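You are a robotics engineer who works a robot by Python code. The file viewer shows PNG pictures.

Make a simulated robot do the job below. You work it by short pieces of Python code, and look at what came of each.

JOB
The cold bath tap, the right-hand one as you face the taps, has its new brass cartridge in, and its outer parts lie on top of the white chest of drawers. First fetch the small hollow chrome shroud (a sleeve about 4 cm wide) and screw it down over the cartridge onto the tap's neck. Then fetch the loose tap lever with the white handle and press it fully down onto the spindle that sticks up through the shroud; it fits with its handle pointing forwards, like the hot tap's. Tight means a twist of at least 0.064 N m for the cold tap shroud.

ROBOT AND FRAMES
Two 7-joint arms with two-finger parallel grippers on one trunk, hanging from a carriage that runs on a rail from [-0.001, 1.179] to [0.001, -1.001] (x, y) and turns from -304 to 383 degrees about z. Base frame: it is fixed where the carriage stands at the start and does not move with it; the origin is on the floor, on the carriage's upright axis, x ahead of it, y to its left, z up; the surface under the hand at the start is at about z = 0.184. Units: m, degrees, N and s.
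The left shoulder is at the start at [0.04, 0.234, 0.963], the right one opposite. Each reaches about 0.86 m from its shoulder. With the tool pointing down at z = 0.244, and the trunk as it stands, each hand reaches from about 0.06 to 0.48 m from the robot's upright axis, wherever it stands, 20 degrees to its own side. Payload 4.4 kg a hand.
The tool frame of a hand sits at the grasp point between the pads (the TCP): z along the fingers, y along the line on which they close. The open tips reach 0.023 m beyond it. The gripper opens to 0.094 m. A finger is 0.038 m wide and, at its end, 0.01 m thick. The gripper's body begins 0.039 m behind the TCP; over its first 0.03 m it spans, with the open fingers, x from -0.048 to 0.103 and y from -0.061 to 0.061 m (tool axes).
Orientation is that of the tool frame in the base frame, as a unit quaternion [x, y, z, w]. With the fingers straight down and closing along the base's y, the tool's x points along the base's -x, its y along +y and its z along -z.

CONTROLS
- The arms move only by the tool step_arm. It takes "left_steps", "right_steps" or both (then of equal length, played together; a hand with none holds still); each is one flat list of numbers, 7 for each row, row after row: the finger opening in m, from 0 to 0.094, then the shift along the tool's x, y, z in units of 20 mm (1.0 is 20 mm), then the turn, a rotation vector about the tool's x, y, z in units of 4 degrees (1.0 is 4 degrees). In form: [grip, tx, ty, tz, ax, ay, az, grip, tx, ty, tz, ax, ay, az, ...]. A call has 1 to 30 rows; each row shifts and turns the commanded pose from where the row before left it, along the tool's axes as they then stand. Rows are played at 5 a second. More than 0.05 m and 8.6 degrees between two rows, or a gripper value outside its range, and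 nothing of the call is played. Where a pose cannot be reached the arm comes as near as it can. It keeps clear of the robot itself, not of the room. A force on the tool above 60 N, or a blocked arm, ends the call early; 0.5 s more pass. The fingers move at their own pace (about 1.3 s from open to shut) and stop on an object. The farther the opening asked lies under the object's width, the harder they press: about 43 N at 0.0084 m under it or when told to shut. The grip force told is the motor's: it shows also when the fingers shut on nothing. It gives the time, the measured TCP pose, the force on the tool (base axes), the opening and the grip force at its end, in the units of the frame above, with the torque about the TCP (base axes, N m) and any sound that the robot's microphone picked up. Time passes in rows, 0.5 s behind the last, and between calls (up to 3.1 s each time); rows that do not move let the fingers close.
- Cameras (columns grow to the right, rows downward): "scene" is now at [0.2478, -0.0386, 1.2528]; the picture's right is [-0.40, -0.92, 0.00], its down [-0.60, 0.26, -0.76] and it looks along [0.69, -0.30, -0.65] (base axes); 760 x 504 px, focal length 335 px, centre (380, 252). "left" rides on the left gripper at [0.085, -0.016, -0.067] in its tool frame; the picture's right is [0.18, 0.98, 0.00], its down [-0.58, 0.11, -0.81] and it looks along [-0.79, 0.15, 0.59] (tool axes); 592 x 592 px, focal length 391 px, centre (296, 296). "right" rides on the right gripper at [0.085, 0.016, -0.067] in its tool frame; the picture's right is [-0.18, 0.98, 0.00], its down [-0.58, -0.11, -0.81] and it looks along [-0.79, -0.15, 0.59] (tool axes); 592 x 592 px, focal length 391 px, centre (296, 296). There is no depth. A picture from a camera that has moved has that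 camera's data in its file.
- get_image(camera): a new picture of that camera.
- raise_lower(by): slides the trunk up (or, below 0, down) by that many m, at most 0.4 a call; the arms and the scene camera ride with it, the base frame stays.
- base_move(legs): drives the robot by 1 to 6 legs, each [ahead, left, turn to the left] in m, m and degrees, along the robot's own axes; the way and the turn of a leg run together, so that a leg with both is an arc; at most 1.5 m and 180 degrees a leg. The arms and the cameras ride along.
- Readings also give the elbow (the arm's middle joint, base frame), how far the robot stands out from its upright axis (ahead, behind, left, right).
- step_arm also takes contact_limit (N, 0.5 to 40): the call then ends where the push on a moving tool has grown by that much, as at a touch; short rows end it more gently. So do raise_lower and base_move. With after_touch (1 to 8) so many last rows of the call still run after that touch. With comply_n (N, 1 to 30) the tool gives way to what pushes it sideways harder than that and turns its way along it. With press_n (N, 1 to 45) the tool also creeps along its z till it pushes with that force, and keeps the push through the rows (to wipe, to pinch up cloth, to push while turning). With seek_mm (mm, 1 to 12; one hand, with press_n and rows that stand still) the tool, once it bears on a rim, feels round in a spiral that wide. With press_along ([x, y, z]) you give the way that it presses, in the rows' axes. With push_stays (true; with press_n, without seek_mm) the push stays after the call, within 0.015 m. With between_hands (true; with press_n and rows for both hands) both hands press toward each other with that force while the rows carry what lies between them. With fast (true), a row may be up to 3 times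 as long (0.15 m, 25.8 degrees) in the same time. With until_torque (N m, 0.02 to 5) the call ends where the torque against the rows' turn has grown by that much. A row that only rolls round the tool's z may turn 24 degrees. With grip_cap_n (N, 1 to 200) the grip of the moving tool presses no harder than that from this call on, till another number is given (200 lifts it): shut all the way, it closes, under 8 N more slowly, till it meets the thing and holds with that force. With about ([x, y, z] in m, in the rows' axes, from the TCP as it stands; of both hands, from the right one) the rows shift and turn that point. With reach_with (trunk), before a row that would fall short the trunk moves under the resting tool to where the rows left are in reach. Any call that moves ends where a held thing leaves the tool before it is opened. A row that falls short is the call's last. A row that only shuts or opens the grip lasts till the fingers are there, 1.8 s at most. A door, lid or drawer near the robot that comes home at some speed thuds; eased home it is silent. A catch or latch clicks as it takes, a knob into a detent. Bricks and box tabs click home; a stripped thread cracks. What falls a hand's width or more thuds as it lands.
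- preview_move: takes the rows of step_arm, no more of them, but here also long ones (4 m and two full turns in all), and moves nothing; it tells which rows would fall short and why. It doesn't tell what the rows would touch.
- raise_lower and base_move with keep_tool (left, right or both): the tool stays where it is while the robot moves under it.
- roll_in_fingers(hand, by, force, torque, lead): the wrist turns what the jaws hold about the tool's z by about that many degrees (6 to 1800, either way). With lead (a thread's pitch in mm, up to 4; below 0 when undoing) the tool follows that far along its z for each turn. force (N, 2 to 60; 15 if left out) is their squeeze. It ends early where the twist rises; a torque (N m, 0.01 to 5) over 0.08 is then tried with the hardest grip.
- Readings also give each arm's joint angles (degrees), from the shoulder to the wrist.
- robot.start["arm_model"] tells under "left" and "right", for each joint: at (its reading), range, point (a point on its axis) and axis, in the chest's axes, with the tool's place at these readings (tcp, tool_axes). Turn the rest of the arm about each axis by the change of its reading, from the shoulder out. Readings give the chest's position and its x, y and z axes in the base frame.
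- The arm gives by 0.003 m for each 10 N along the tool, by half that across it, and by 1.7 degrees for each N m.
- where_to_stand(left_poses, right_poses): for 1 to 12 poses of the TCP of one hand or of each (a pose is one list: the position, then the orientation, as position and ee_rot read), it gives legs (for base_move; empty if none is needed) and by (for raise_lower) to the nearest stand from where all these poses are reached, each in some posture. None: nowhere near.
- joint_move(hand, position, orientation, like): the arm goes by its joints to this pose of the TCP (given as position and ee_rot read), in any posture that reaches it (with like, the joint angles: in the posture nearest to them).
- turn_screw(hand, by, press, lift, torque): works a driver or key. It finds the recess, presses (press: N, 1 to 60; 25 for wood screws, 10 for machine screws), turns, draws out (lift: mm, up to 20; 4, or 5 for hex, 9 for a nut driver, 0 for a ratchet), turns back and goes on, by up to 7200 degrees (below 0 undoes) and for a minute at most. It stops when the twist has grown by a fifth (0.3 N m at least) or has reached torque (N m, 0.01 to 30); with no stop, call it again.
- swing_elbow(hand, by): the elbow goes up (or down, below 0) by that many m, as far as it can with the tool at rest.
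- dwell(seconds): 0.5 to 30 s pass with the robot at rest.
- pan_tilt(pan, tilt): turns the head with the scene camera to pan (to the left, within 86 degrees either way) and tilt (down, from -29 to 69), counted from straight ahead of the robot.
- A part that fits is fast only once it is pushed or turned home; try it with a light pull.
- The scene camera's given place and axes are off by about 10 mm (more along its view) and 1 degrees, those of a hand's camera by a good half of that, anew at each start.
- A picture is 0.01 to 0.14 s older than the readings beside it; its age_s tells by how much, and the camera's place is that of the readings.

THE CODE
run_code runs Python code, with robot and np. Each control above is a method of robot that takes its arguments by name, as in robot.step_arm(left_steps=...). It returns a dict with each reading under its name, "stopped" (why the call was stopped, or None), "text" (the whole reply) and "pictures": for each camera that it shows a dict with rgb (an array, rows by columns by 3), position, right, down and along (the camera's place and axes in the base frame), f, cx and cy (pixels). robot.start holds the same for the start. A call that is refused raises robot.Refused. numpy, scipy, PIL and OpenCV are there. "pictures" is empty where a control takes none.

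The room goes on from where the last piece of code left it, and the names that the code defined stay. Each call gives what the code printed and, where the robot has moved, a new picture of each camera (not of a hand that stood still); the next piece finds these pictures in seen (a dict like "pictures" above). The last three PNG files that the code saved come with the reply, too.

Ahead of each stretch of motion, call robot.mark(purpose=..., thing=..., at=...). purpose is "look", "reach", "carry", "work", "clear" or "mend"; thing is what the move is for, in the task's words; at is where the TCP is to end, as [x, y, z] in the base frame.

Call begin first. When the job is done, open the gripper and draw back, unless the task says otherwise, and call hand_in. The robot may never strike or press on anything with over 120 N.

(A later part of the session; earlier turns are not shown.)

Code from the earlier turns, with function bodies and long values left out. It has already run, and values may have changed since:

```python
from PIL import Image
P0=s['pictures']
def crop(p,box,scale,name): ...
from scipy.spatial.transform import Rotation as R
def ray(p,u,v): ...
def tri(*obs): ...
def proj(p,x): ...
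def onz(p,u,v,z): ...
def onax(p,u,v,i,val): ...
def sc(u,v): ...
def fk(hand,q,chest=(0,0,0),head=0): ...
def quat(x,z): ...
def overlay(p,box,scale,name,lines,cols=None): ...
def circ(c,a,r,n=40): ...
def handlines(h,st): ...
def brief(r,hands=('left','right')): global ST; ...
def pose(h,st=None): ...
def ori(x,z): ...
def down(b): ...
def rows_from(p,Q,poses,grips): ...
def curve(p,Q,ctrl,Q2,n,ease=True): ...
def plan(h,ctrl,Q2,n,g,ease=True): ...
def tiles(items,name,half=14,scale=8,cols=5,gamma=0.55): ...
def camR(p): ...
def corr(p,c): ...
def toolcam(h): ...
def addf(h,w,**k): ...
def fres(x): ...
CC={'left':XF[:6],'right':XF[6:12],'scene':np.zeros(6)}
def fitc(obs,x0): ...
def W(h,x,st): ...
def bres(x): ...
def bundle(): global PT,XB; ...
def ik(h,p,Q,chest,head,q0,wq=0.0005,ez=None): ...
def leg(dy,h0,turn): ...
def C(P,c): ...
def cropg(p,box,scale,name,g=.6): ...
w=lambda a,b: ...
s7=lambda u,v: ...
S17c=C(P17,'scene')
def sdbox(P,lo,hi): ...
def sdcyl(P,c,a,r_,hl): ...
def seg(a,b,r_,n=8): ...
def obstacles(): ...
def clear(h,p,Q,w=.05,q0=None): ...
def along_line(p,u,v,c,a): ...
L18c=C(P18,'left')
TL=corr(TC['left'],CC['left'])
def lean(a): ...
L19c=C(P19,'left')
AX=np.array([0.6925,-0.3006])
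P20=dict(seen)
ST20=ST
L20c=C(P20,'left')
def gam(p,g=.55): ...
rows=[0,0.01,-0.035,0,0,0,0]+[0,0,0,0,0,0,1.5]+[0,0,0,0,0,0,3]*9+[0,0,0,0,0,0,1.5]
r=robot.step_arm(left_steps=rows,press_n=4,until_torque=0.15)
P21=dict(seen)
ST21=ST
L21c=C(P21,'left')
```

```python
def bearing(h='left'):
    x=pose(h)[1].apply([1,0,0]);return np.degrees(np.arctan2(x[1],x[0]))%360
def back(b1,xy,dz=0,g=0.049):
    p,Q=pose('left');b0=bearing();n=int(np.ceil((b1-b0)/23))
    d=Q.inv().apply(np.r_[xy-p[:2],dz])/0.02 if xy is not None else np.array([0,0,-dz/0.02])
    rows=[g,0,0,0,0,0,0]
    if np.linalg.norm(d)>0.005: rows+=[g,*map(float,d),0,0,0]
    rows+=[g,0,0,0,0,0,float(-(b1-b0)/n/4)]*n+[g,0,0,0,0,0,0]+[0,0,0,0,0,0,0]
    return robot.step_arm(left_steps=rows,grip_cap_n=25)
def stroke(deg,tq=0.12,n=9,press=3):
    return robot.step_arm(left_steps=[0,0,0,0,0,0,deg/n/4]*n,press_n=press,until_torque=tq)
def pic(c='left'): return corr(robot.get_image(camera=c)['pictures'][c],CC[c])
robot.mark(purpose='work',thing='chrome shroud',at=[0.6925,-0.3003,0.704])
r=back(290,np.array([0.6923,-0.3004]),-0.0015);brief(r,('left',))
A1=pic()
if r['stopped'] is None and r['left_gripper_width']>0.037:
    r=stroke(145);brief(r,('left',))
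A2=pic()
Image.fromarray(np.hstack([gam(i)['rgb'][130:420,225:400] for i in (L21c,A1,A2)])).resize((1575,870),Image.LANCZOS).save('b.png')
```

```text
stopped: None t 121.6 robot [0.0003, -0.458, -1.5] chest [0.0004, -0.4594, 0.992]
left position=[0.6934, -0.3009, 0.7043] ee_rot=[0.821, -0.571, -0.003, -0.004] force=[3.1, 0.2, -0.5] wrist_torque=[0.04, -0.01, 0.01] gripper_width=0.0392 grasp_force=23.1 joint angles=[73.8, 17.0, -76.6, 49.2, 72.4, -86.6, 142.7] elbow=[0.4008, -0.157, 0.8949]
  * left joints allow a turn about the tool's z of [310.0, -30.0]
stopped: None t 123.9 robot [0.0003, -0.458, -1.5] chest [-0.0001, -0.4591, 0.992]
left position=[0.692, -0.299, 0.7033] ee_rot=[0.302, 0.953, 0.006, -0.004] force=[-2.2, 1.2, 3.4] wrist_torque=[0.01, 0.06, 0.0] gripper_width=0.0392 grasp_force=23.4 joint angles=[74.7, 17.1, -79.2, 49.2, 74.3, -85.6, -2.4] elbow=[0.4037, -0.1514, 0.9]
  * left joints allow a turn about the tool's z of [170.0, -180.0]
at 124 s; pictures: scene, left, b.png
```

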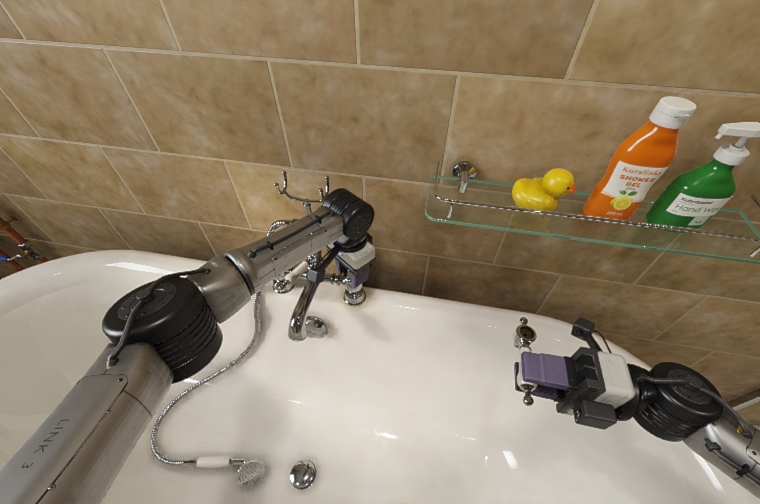

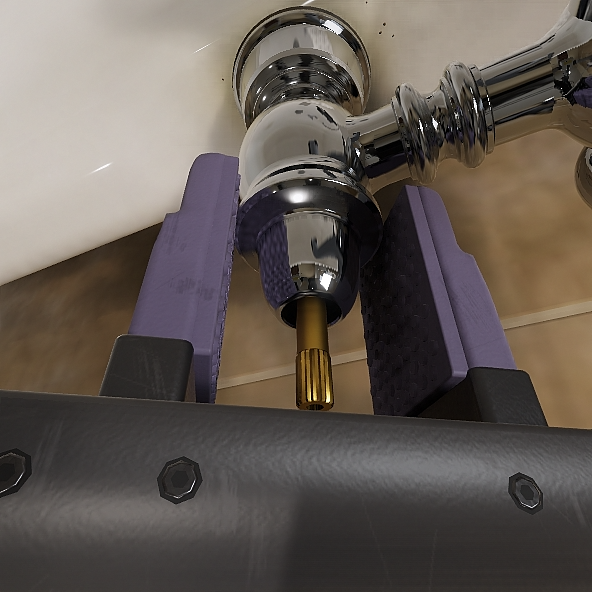

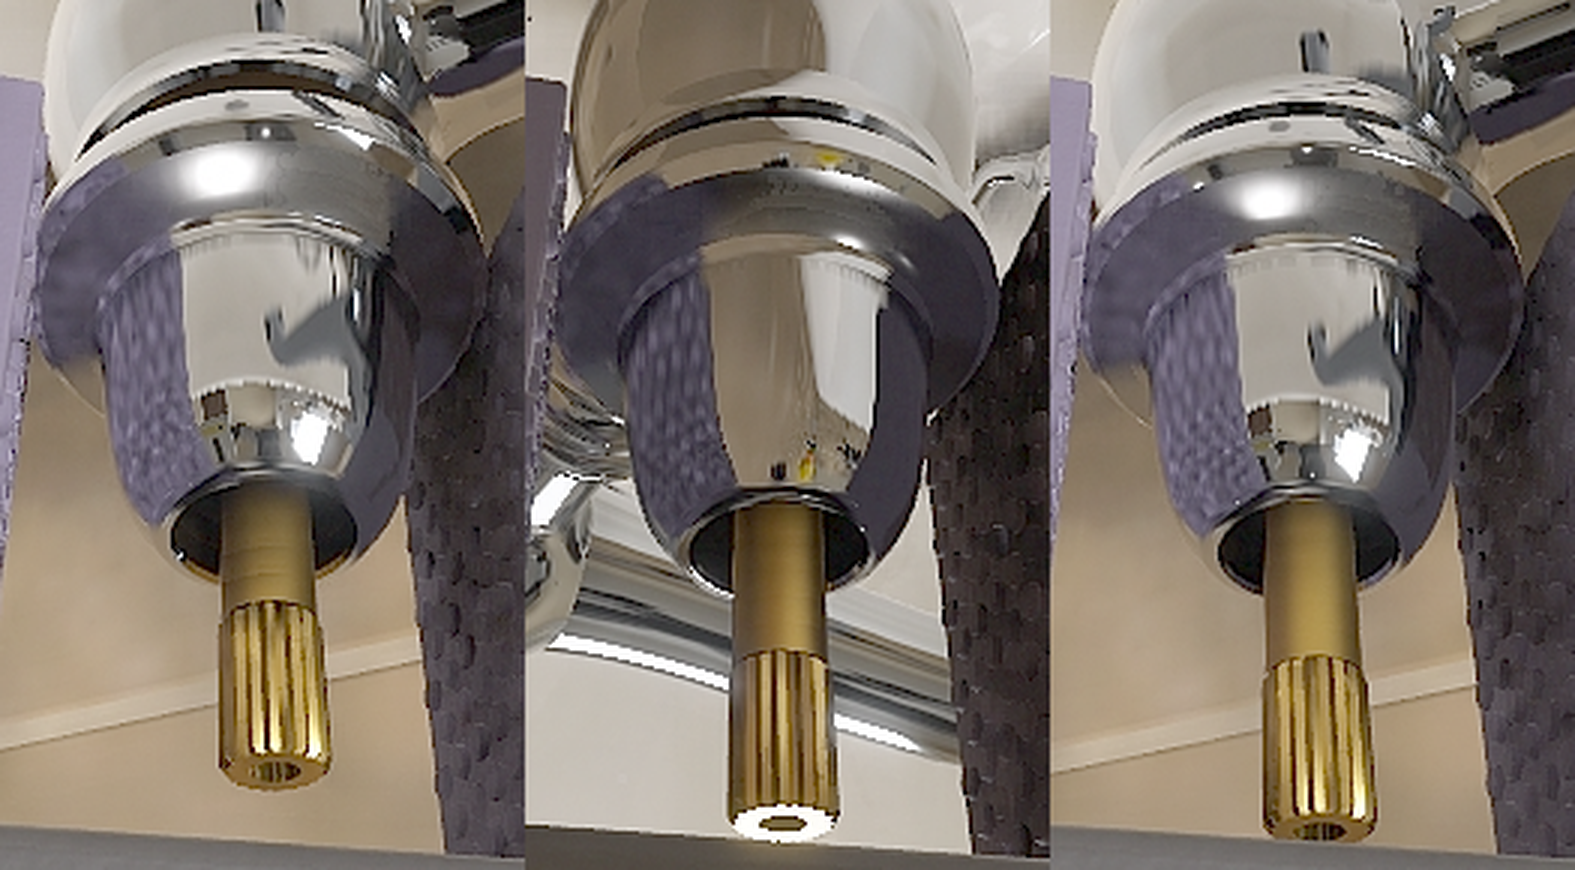

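```python
robot.mark(purpose='work',thing='chrome shroud',at=[0.6925,-0.3003,0.701])
ims=[A2]
for i in range(3):
    r=back(290,None,0.0)
    if r['stopped'] or r['left_gripper_width']<0.037: brief(r,('left',));break
    ST=r;print('regrip',r['left_position'],r['left_force'],r['left_gripper_width'])
    r=stroke(145);brief(r,('left',));print('bearing',bearing());ims.append(pic())
    if r['stopped']: break
Image.fromarray(np.hstack([gam(i)['rgb'][130:420,225:400] for i in ims])).resize((int(175*2.4)*len(ims),696),Image.LANCZOS).save('b.png')
```

```text
regrip [0.6924, -0.3002, 0.7021] [-0.6, 1.5, 0.0] 0.0393
stopped: None t 129.9 robot [0.0003, -0.458, -1.5] chest [0.0023, -0.4579, 0.9936]
left position=[0.6911, -0.2994, 0.7019] ee_rot=[0.3, 0.954, 0.005, -0.003] force=[-0.7, 2.5, 2.8] wrist_torque=[0.05, 0.05, -0.01] gripper_width=0.0393 grasp_force=24.5 joint angles=[73.0, 16.7, -75.0, 48.9, 70.8, -87.0, -2.9] elbow=[0.4031, -0.1557, 0.894]
  * left joints allow a turn about the tool's z of [170.0, -180.0]
bearing 145.0888177050232
regrip [0.693, -0.3009, 0.7016] [-0.1, 0.8, 0.2] 0.0399
stopped: None t 135.4 robot [0.0003, -0.458, -1.5] chest [0.0002, -0.4593, 0.9915]
left position=[0.6922, -0.3009, 0.6993] ee_rot=[0.302, 0.953, 0.005, -0.001] force=[-0.4, -0.5, 2.8] wrist_torque=[0.03, 0.03, 0.01] gripper_width=0.0399 grasp_force=23.9 joint angles=[71.5, 16.3, -71.2, 48.8, 67.5, -88.4, -3.7] elbow=[0.4007, -0.1587, 0.8811]
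  * left joints allow a turn about the tool's z of [170.0, -180.0]
bearing 144.83506684447136
regrip [0.6918, -0.3, 0.6979] [-0.1, -0.2, 0.4] 0.0395
stopped: None t 141.3 robot [0.0003, -0.458, -1.5] chest [0.0005, -0.4588, 0.9926]
left position=[0.6915, -0.2997, 0.6976] ee_rot=[0.297, 0.955, 0.006, -0.002] force=[-1.5, 0.8, 2.9] wrist_torque=[0.0, 0.03, 0.01] gripper_width=0.0395 grasp_force=23.6 joint angles=[69.7, 15.6, -66.8, 48.7, 63.4, -90.0, -4.0] elbow=[0.3994, -0.1637, 0.8758]
  * left joints allow a turn about the tool's z of [170.0, -180.0]
bearing 145.45133130201307
at 141 s; pictures: scene, left, b.png
```

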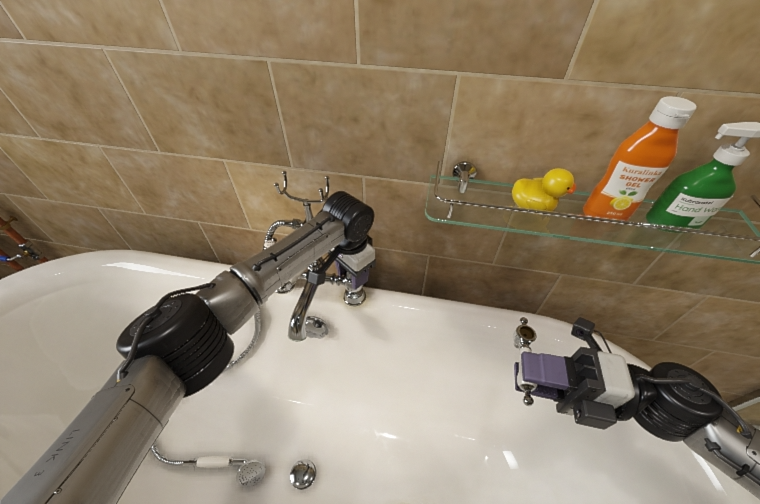

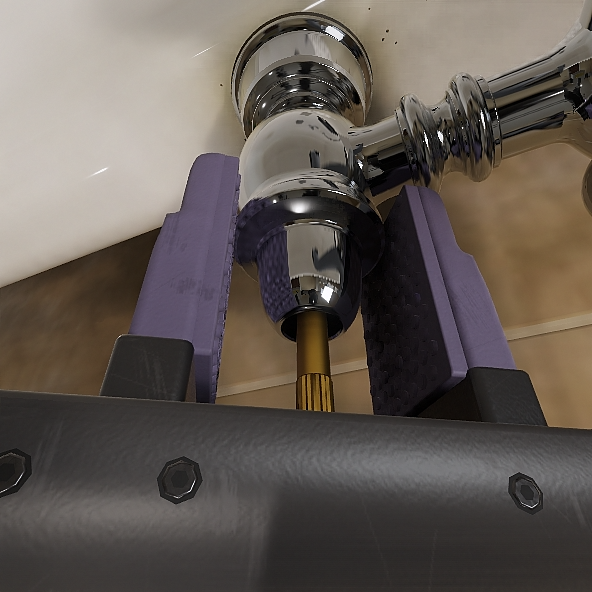

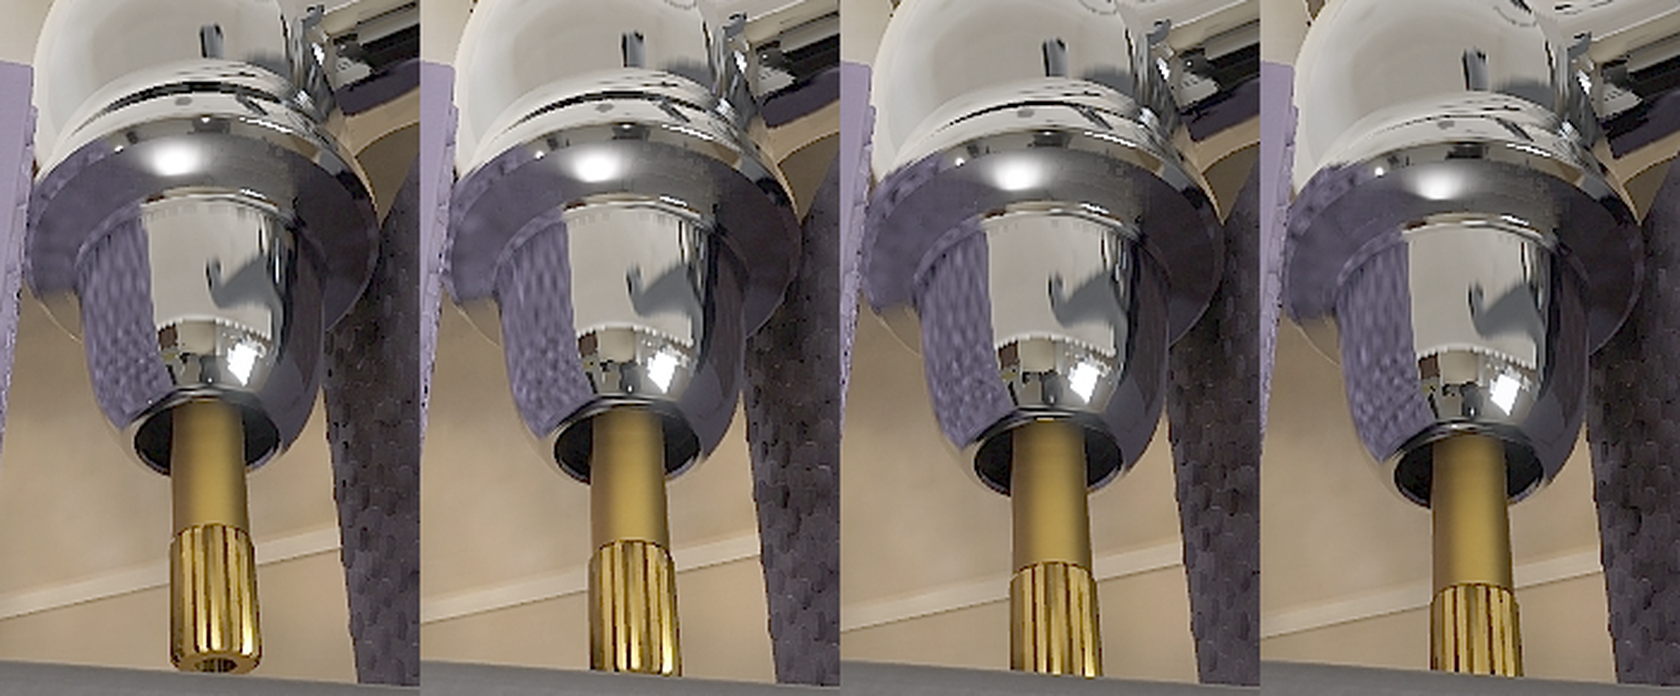

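```python
def back2(b1,dz,cap,g=0.049):
    b0=bearing();n=int(np.ceil((b1-b0)/23))
    rows=[g,0,0,0,0,0,0]+[g,0,0,float(-dz/0.02/n),0,0,float(-(b1-b0)/n/4)]*n+[g,0,0,0,0,0,0]+[0,0,0,0,0,0,0]
    return robot.step_arm(left_steps=rows,grip_cap_n=cap)
def stroke2(deg,tq=0.11,n=16):
    return robot.step_arm(left_steps=[0,0,0,float(deg/360*0.0015/0.02/n),0,0,deg/n/4]*n,until_torque=tq)
robot.mark(purpose='work',thing='chrome shroud',at=[0.6925,-0.3003,0.699])
ims=[ims[-1]]
for i in range(3):
    r=back2(290,0.003 if i==0 else 0,7)
    if r['stopped'] or r['left_gripper_width']<0.037: brief(r,('left',));break
    ST=r;print('regrip',r['left_position'],r['left_force'],r['left_gripper_width'],r['left_grasp_force'])
    r=stroke2(145);brief(r,('left',));print('bearing',bearing());ims.append(pic())
    if r['stopped'] or abs(r['left_wrist_torque'][2])>0.06: break
Image.fromarray(np.hstack([gam(i)['rgb'][130:420,225:400] for i in ims])).resize((int(175*2.4)*len(ims),696),Image.LANCZOS).save('b.png')
```

```text
regrip [0.6918, -0.3001, 0.6989] [-0.2, 0.6, 0.7] 0.0397 8.2
stopped: stopped in row 16 (left hand): the torque grew by the amount asked; the commanded pose is now the measured one t 149.4 robot [0.0003, -0.458, -1.5] chest [-0.0003, -0.4585, 0.9918]
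left position=[0.6919, -0.3007, 0.6977] ee_rot=[0.271, 0.963, 0.007, -0.001] force=[1.1, 3.9, 0.9] wrist_torque=[0.01, 0.02, -0.11] gripper_width=0.0395 grasp_force=7.1 joint angles=[69.6, 15.6, -66.5, 48.9, 63.0, -90.1, -0.9] elbow=[0.3966, -0.1617, 0.8763]
  * left joints allow a turn about the tool's z of [170.0, -180.0]
bearing 148.56761204259212
at 149 s; pictures: scene, left, b.png
```

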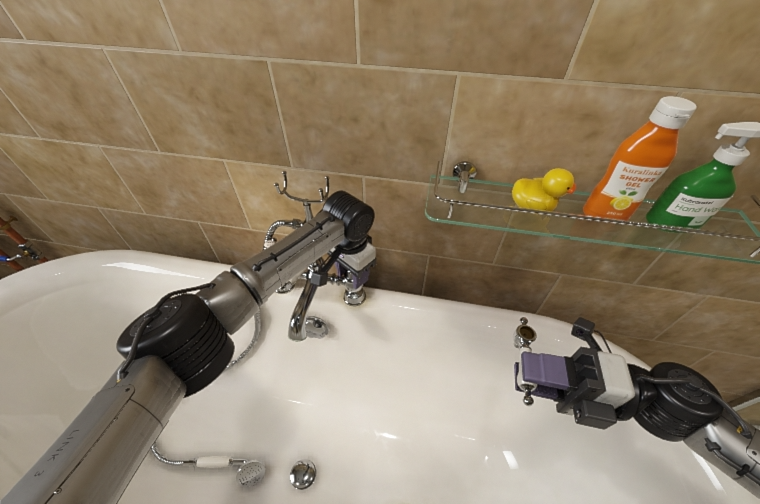

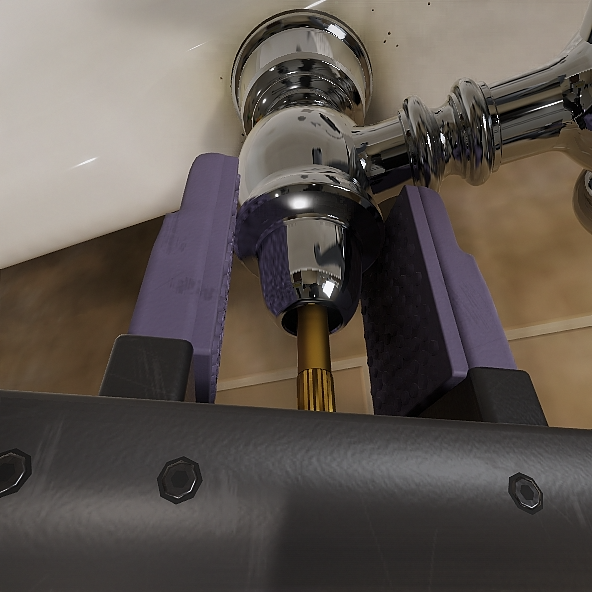

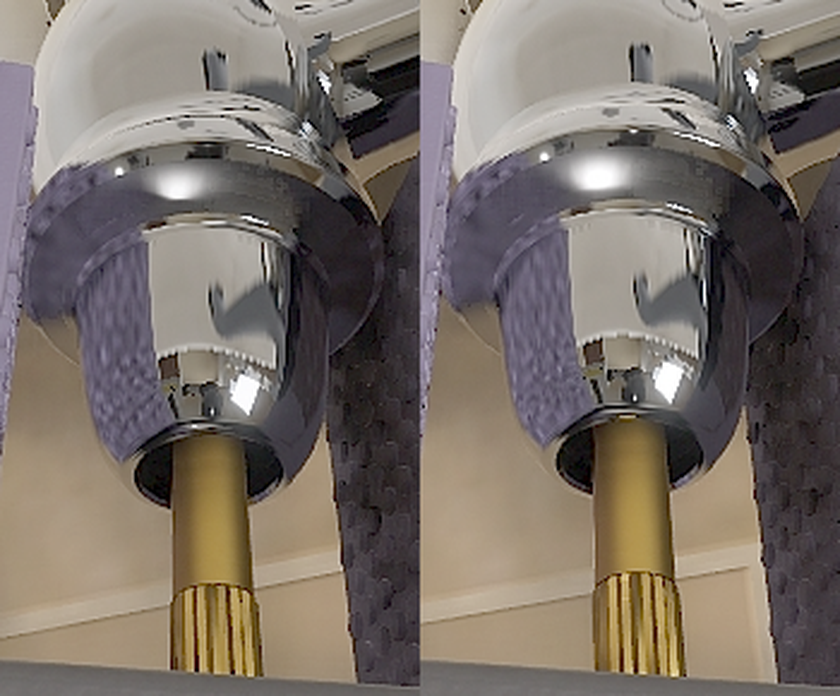

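```python
def meanft(h,n=5):
    global ST
    F=[];T=[]
    for i in range(n):
        r=robot.dwell(seconds=0.5);F.append(r[h+'_force']);T.append(r[h+'_wrist_torque'])
    ST=r;return np.mean(F,0),np.mean(T,0),np.array(T)[:,2]
print(meanft('left'),bearing())
Lc=pic();print('top',tri((Lc,313,317.5),(dict(position=np.r_[AX,0],along=[0,0,1.],right=[1.,0,0],down=[0,1.,0],cx=0,cy=0,f=1),0,0)))
```

```text
(array([0.78, 2.36, 0.44]), array([ 0.022, -0.006, -0.1  ]), array([-0.12, -0.14, -0.1 , -0.08, -0.06])) 148.53655810443328
top (array([ 0.6927, -0.3   ,  0.7066]), [0.0006, 0.0006])
at 152 s; pictures: scene
```

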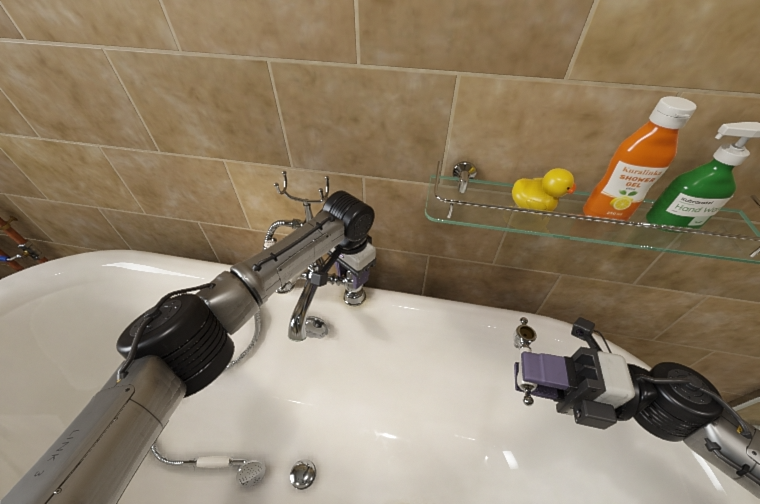

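```python
robot.mark(purpose='work',thing='chrome shroud',at=[0.692,-0.3005,0.698])
r=robot.step_arm(left_steps=[0,0,0,0,0,0,0.125]*24,until_torque=0.21);brief(r,('left',))
print(meanft('left',4),bearing())
```

```text
stopped: None t 158.9 robot [0.0003, -0.458, -1.5] chest [-0.0003, -0.4589, 0.9918]
left position=[0.6916, -0.3004, 0.6976] ee_rot=[0.366, 0.931, 0.007, 0.0] force=[-0.1, 0.5, -0.3] wrist_torque=[0.01, -0.01, 0.16] gripper_width=0.0402 grasp_force=9.1 joint angles=[69.8, 15.9, -67.1, 49.3, 63.6, -89.7, -12.0] elbow=[0.3932, -0.1581, 0.8722]
  * left joints allow a turn about the tool's z of [160.0, -190.0]
(array([ 0.2  , -0.05 ,  0.175]), array([ 0.0025, -0.035 ,  0.1425]), array([0.14, 0.15, 0.12, 0.16])) 137.07978330825355
at 161 s; pictures: scene, left
```

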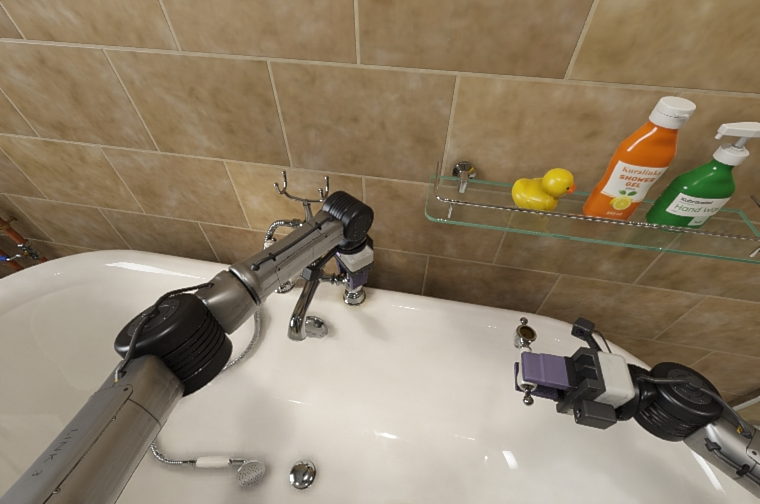

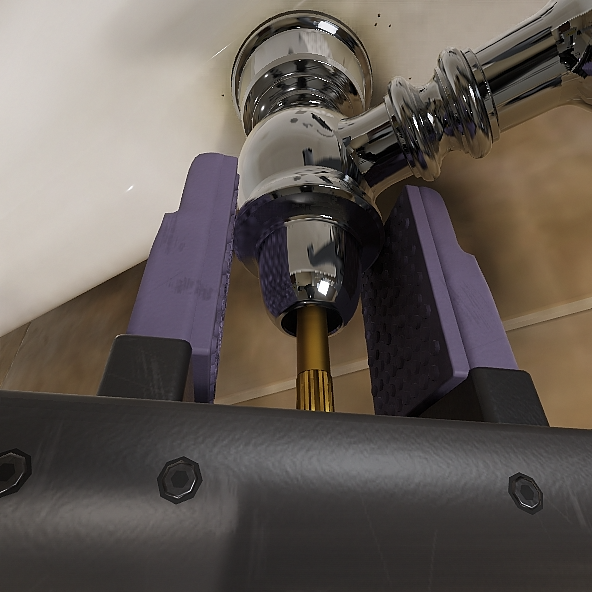

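```python
AX=np.array([0.6922,-0.3004])
STEM=np.array([0.0565,0.0293,0.012])
QR=ori([1,0,0],[0,1,0])
def leanx(a): return R.from_rotvec([0,-np.radians(a),0])  # top toward -x
p,Q=pose('left')
psL=[(p,Q)]+curve(p,Q,[[AX[0]-0.002,AX[1],0.762]],leanx(8)*lean(3)*down(155),5,ease=False)
psL+=curve(*psL[-1],[[0.68,-0.302,0.79],[0.60,-0.29,0.805],[0.53,-0.235,0.81]],leanx(10)*down(160),11)
for pp,QQ in psL[:10]:
    q=ik('left',pp,QQ,ST['chest position'],-1.5,ST['left_joint angles']);print(pp,clear('left',pp,QQ,q0=q[0]))
rowsL=rows_from(p,Q,psL,[0.056]*len(psL))
p,Q=pose('right');tgt=np.r_[AX,0.742]-QR.apply(STEM)+[0,-0.03,0];print(tgt)
psR=[(p,Q)]*3+curve(p,Q,[[0.56,-0.58,0.775],[tgt[0],-0.48,tgt[2]],tgt],QR,len(psL)-3)
rowsR=rows_from(p,Q,psR,[0]*len(psR))
print([round(float(np.linalg.norm(a[0]-b[0])),3) for a,b in zip(psL,psR)])
print(robot.preview_move(left_steps=rowsL,right_steps=rowsR)['text'])
```

```text
[ 0.6916 -0.3003  0.6976] {'body': 22, 'back': 78, 'fing': 43, 'cam': 49, 'neck': 32, 'wrist': 10}
[ 0.6913 -0.3003  0.7105] {'body': 25, 'back': 76, 'fing': 43, 'cam': 58, 'neck': 24, 'wrist': 13}
[ 0.691  -0.3003  0.7234] {'body': 27, 'back': 74, 'fing': 41, 'cam': 69, 'neck': 19, 'wrist': 16}
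[ 0.6908 -0.3004  0.7362] {'body': 29, 'back': 66, 'fing': 40, 'cam': 71, 'neck': 20, 'wrist': 18}
[ 0.6905 -0.3004  0.7491] {'body': 26, 'back': 57, 'fing': 41, 'cam': 68, 'neck': 22, 'wrist': 20}
[ 0.6902 -0.3004  0.762 ] {'body': 18, 'back': 49, 'fing': 41, 'cam': 67, 'neck': 23, 'wrist': 23}
[ 0.6852 -0.3004  0.7699] {'body': 15, 'back': 47, 'fing': 43, 'cam': 68, 'neck': 25, 'wrist': 26}
[ 0.6743 -0.2992  0.7785] {'body': 12, 'back': 43, 'fing': 45, 'cam': 76, 'neck': 29, 'wrist': 32}
[ 0.6589 -0.2962  0.7861] {'body': 15, 'back': 43, 'fing': 48, 'cam': 87, 'neck': 36, 'wrist': 43}
[ 0.6405 -0.2914  0.7924] {'body': 28, 'back': 45, 'fing': 52, 'cam': 102, 'neck': 49, 'wrist': 56}
[ 0.6357 -0.3424  0.7713]
[0.413, 0.409, 0.405, 0.391, 0.372, 0.349, 0.321, 0.289, 0.256, 0.226, 0.199, 0.179, 0.166, 0.159, 0.156, 0.156, 0.156]
every row is in reach
at 161 s; pictures: scene
```

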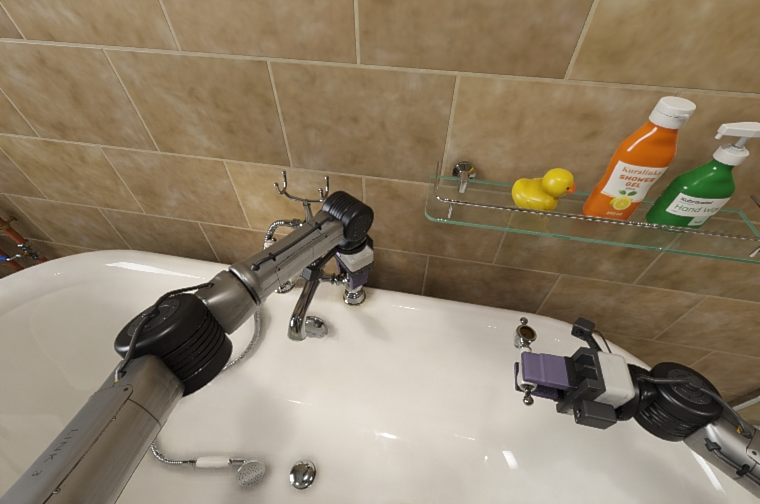

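```python
robot.mark(purpose='clear',thing='chrome shroud',at=[0.53,-0.235,0.81])
rowsL[:7]=[0.056,0,0,0,0,0,0]
r=robot.step_arm(left_steps=rowsL);brief(r,('left',))
if r['stopped'] is None:
    P22={c:robot.get_image(camera=c)['pictures'][c] for c in('left','scene')}
    robot.mark(purpose='carry',thing='tap lever with the white handle',at=[0.6357,-0.3124,0.745])
    r=robot.step_arm(right_steps=plan('right',[[0.56,-0.58,0.775],[tgt[0],-0.48,tgt[2]],tgt],QR,15,0.0));brief(r)
    crop(P22['left'],(180,200,440,420),4,'a.png');crop(P22['scene'],(245,215,385,320),7,'b.png')
```

```text
stopped: None t 165.2 robot [0.0003, -0.458, -1.5] chest [-0.0004, -0.459, 0.9917]
left position=[0.5314, -0.2363, 0.811] ee_rot=[0.176, 0.981, 0.017, 0.084] force=[0.3, -0.2, -0.4] wrist_torque=[-0.02, -0.03, 0.02] gripper_width=0.056 grasp_force=0.1 joint angles=[63.0, 44.6, -57.0, 109.0, 67.1, -102.9, 35.3] elbow=[0.3102, 0.0126, 0.8798]
  * left joints allow a turn about the tool's z of [210.0, -140.0]
stopped: None t 168.7 robot [0.0003, -0.458, -1.5] chest [-0.0003, -0.4588, 0.9917]
left position=[0.5315, -0.2363, 0.8111] ee_rot=[0.176, 0.981, 0.017, 0.084] force=[0.9, 0.6, 0.3] wrist_torque=[0.03, -0.01, -0.02] gripper_width=0.056 grasp_force=0.0 joint angles=[63.0, 44.6, -57.1, 108.9, 67.1, -102.9, 35.3] elbow=[0.3112, 0.0103, 0.8787]
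right position=[0.6361, -0.3407, 0.7712] ee_rot=[-0.707, 0.0, 0.002, 0.707] force=[-1.1, 0.2, -1.1] wrist_torque=[-0.05, 0.04, -0.01] gripper_width=0.0227 grasp_force=42.9 joint angles=[64.1, 3.0, -75.6, 46.5, -19.9, 49.7, -11.4] elbow=[0.376, -0.6931, 0.8331]
  * right joints allow a turn about the tool's z of [210.0, -170.0]
at 169 s; pictures: scene, right, left, a.png, b.png
```

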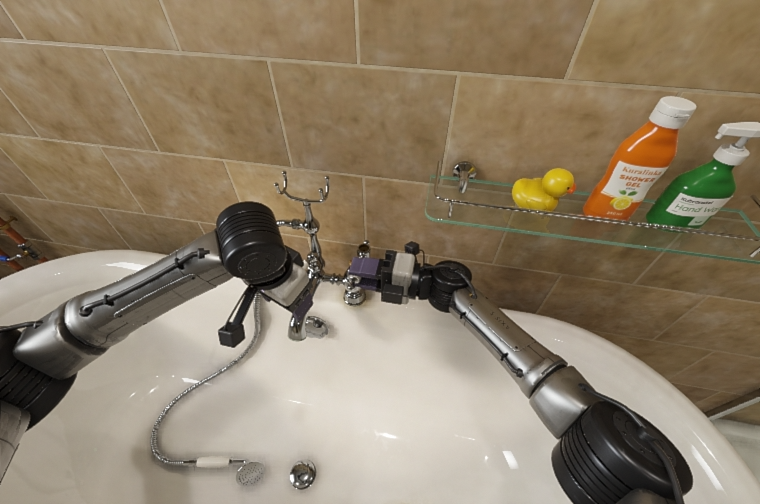

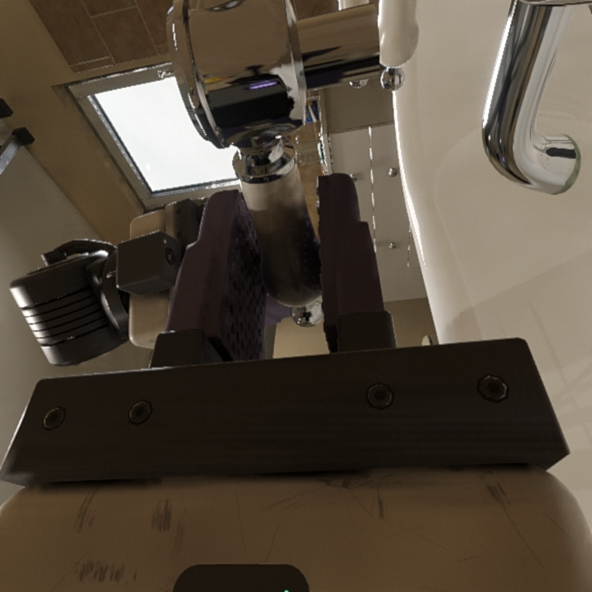

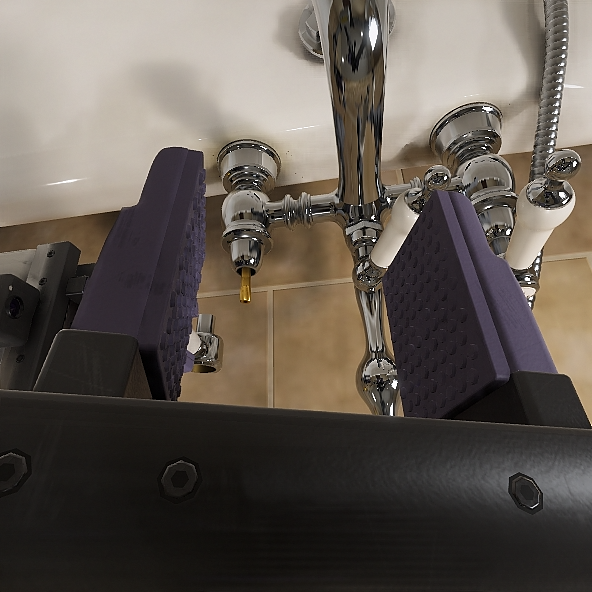

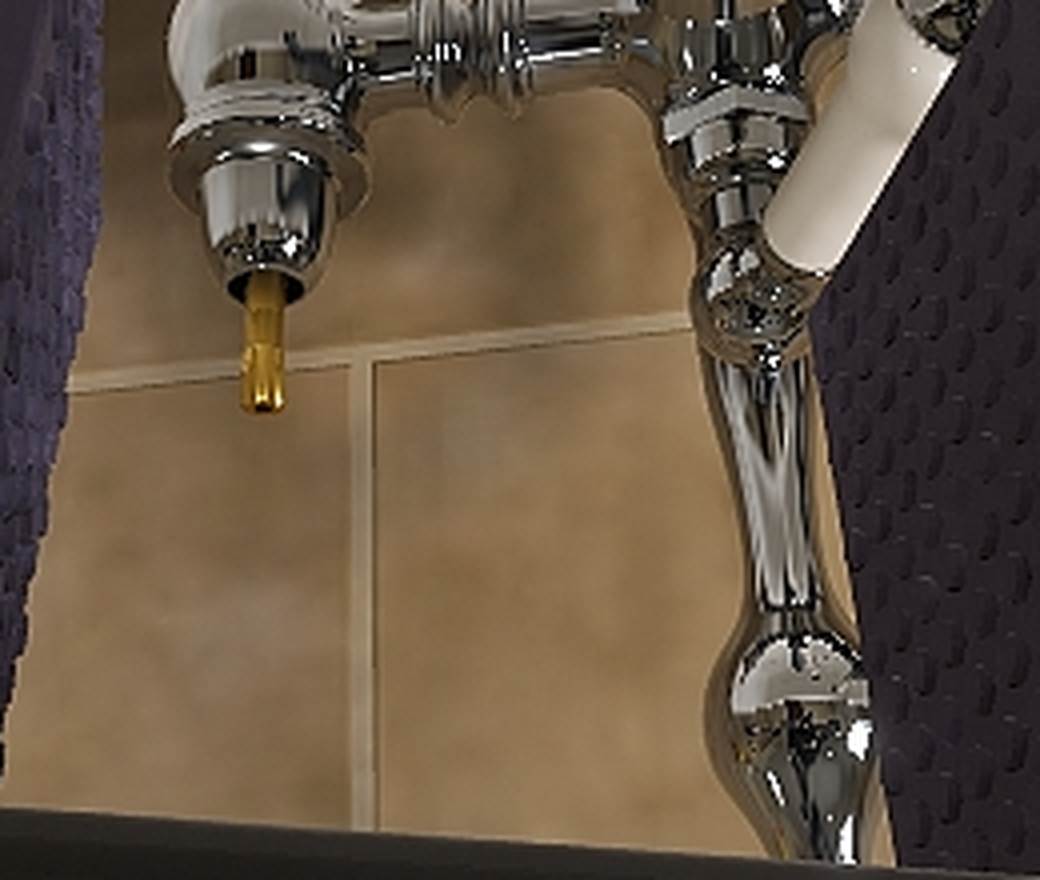

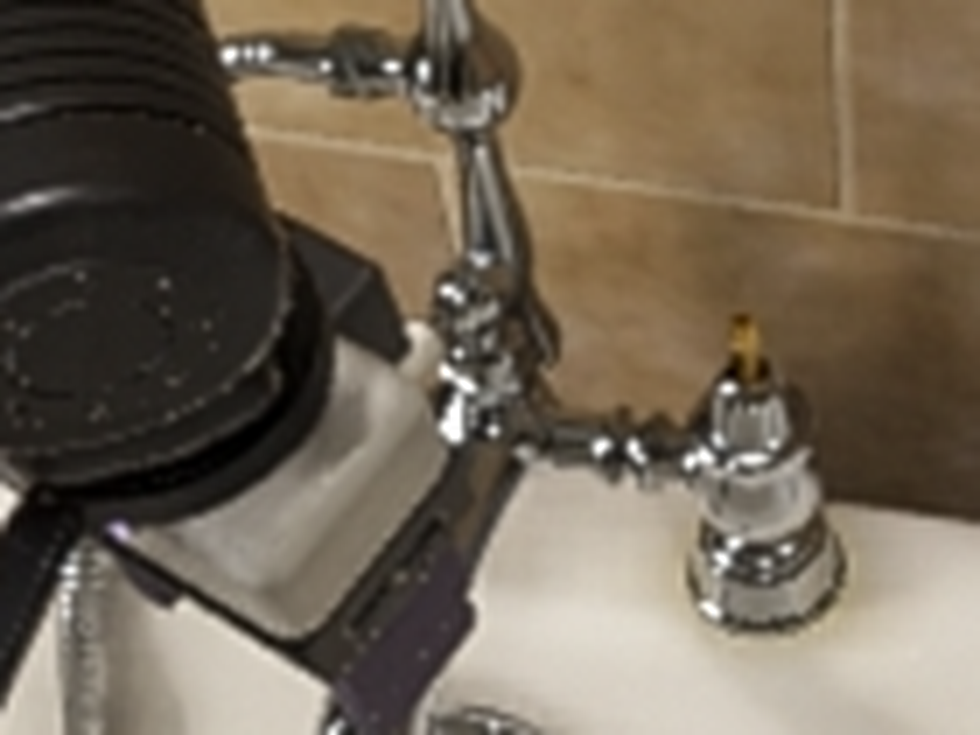

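```python
P23=dict(seen);ST23=ST;L23=C(P23,'left');R23=C(P23,'right')
st=W('right',STEM,ST);print(st,proj(L23,st),proj(R23,st),proj(L23,np.r_[AX,.7343]))
overlay(gam(L23,.7),(170,260,290,390),8,'a.png',[circ(st,[0,0,1],.006),circ(st+[0,0,.039],[0,0,1],.0135),[st,st+[0,0,.039]],circ(np.r_[AX,.7343],[0,0,1],.0038),[np.r_[AX,.7343],np.r_[AX,.7]]])
overlay(gam(R23,.6),(150,0,450,200),4,'b.png',[circ(st,[0,0,1],.006),circ(st+[0,0,.016],[0,0,1],.006),circ(st+[0,0,.039],[0,0,1],.0135),[st,st+[0,0,.039]]])
print('hot finial',tri((L23,562,164),(C(P0,'left'),36,79),(S17c,*s7(66,875))))
```

```text
[ 0.6925 -0.3285  0.7417] [206.5773 315.8514] [376.0446  30.967 ] [244.5917 302.5367]
hot finial (array([ 0.5907, -0.1303,  0.7345]), [0.0004, 0.0003, 0.0007])
at 169 s; pictures: a.png, b.png
```

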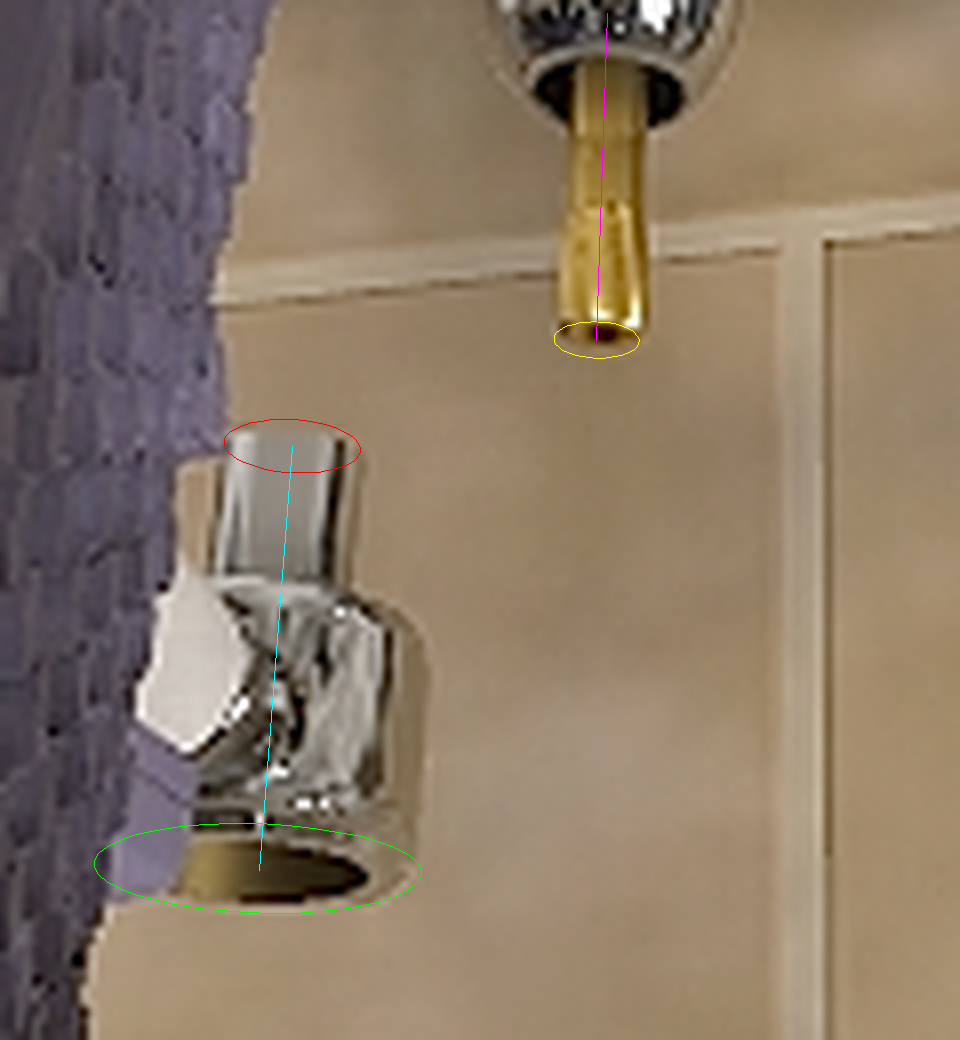

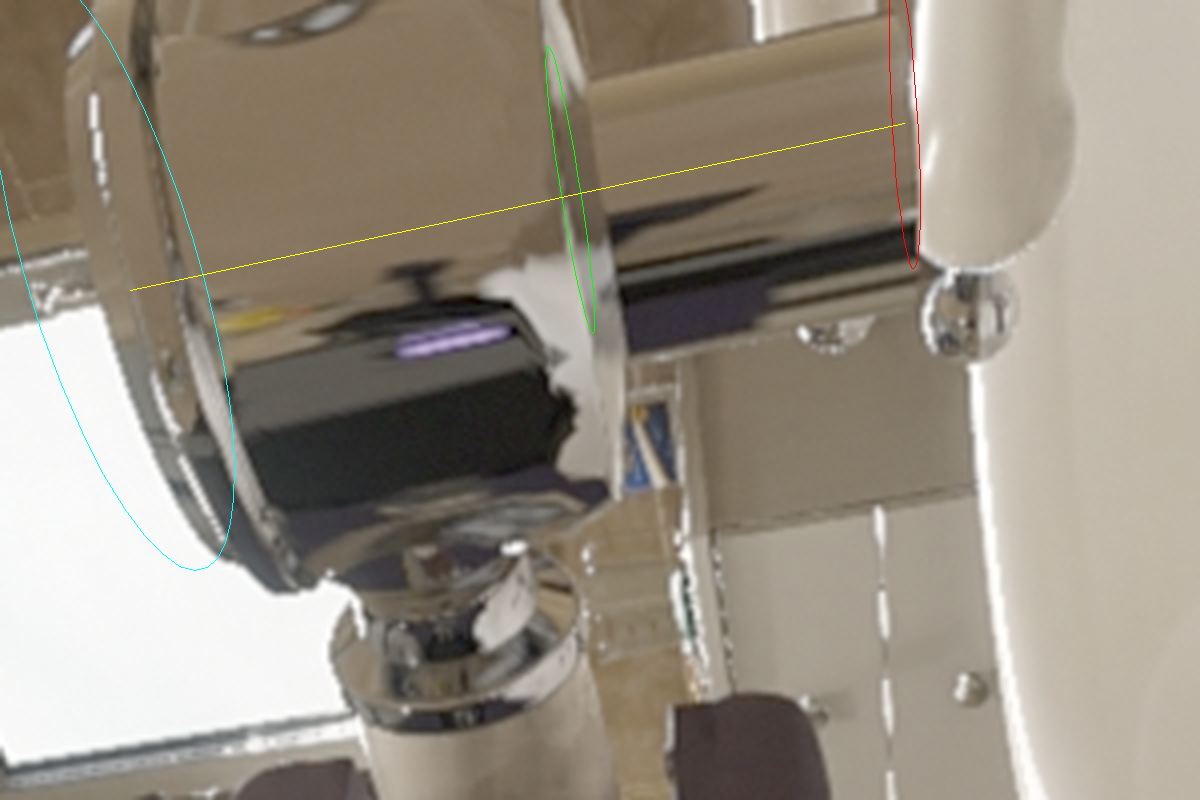

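```python
STEM=np.array([0.0554,0.0293,0.0122])
tgt=np.r_[AX+[0,0.0003],0.7365]-QR.apply(STEM);print(tgt)
robot.mark(purpose='carry',thing='tap lever with the white handle',at=[tgt[0],tgt[1],0.745])
r=robot.step_arm(right_steps=plan('right',[tgt+[0,0,0.005],tgt],QR,5,0.0),contact_limit=4);brief(r,('right',))
def views():
    Lx,Rx=pic('left'),pic('right');st=W('right',STEM,ST);sp=np.r_[AX,.7343]
    overlay(gam(Lx,.7),(205,255,285,375),8,'a.png',[circ(st,[0,0,1],.006),[st,st+[0,0,.039]],circ(sp,[0,0,1],.0038)])
    overlay(gam(Rx,.6),(280,0,520,130),5,'b.png',[circ(st,[0,0,1],.006),[st-[0,0,.02],st+[0,0,.039]],circ(sp,[0,0,1],.0038)])
    return Lx,Rx
L24,R24=views();ST24=ST
```

```text
[ 0.6368 -0.3123  0.7658]
stopped: None t 170.4 robot [0.0003, -0.458, -1.5] chest [-0.0004, -0.4588, 0.9917]
right position=[0.6364, -0.3113, 0.7657] ee_rot=[-0.707, 0.0, 0.002, 0.707] force=[-0.1, 0.2, -1.1] wrist_torque=[-0.01, 0.02, 0.01] gripper_width=0.0227 grasp_force=42.7 joint angles=[64.3, -2.3, -75.2, 39.9, -20.1, 50.8, -12.8] elbow=[0.3756, -0.6558, 0.8377]
  * right joints allow a turn about the tool's z of [210.0, -170.0]
at 170 s; pictures: scene, right, a.png, b.png
```

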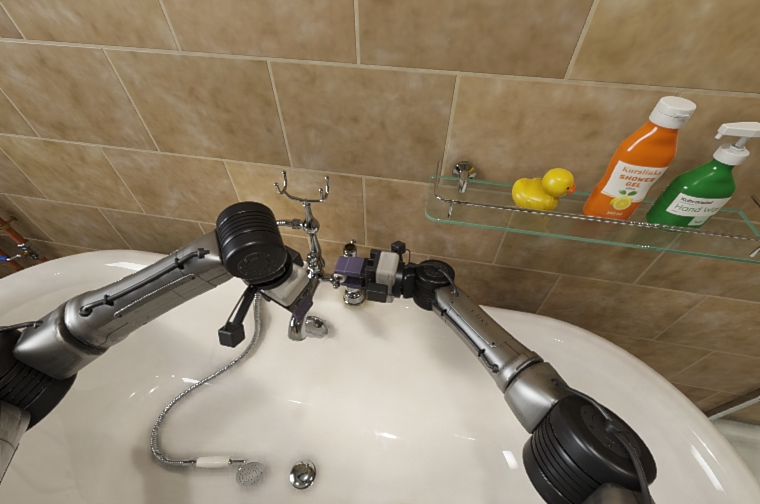

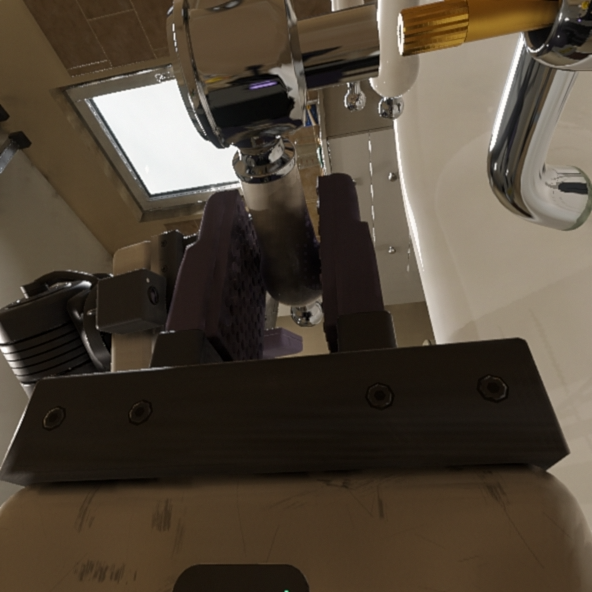

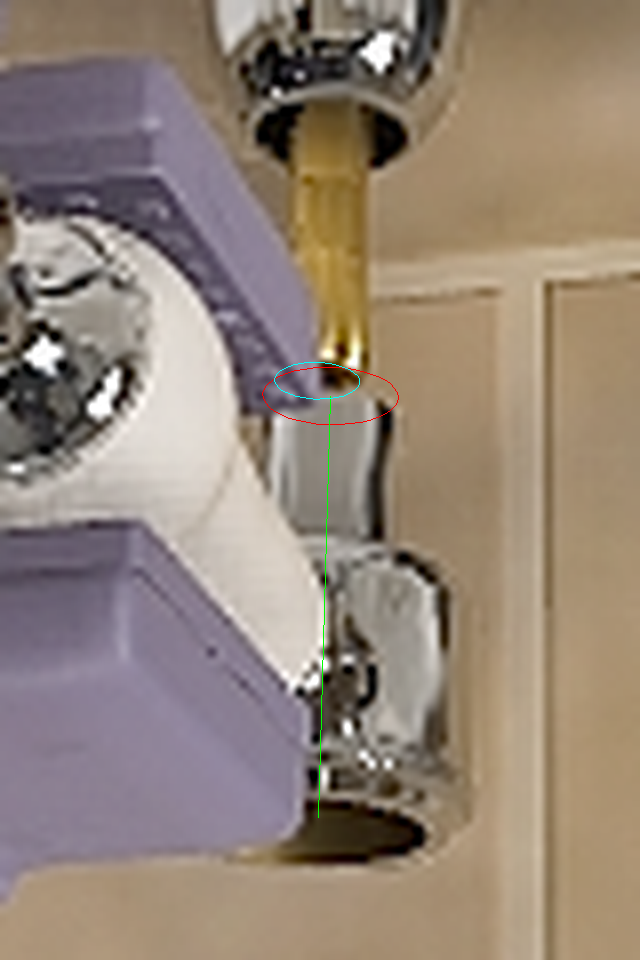

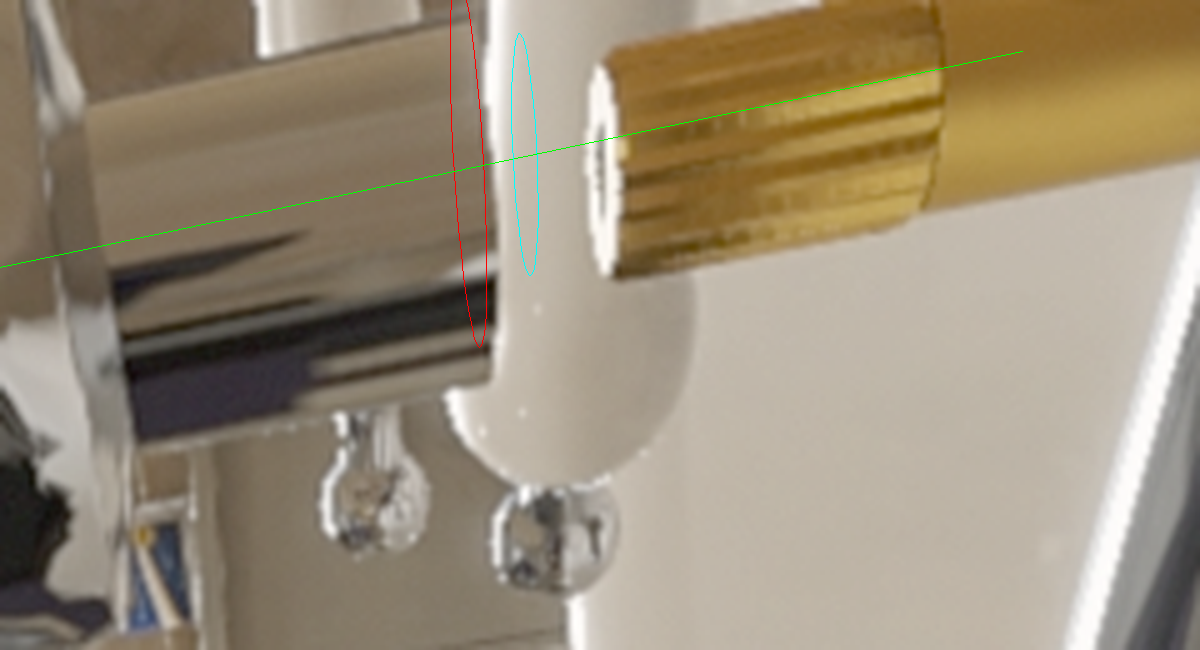

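```python
robot.mark(purpose='work',thing='tap lever with the white handle',at=[0.6365,-0.3116,0.736])
rows=[0,0.005,0.1,-0.015,0,0,0]+[0,0,0.075,0,0,0,0]*4+[0,0,0.1,0,0,0,0]*12
r=robot.step_arm(right_steps=rows,contact_limit=4);brief(r,('right',))
L25,R25=views();ST25=ST
```

```text
stopped: stopped in row 17 (right hand): the force on the tool changed by as much as was asked; the commanded pose now lies on the row's line, as far along as the tool got t 174.4 robot [0.0003, -0.458, -1.5] chest [-0.0004, -0.4589, 0.9916]
right position=[0.6365, -0.3131, 0.7389] ee_rot=[0.708, -0.002, 0.003, -0.706] force=[1.2, 0.2, -2.0] wrist_torque=[-0.13, 0.1, -0.03] gripper_width=0.0227 grasp_force=43.1 joint angles=[62.5, -4.6, -74.4, 34.1, -20.3, 53.7, -16.4] elbow=[0.3668, -0.6418, 0.8272]
  * right joints allow a turn about the tool's z of [200.0, -160.0]
at 174 s; pictures: scene, right, a.png, b.png
```

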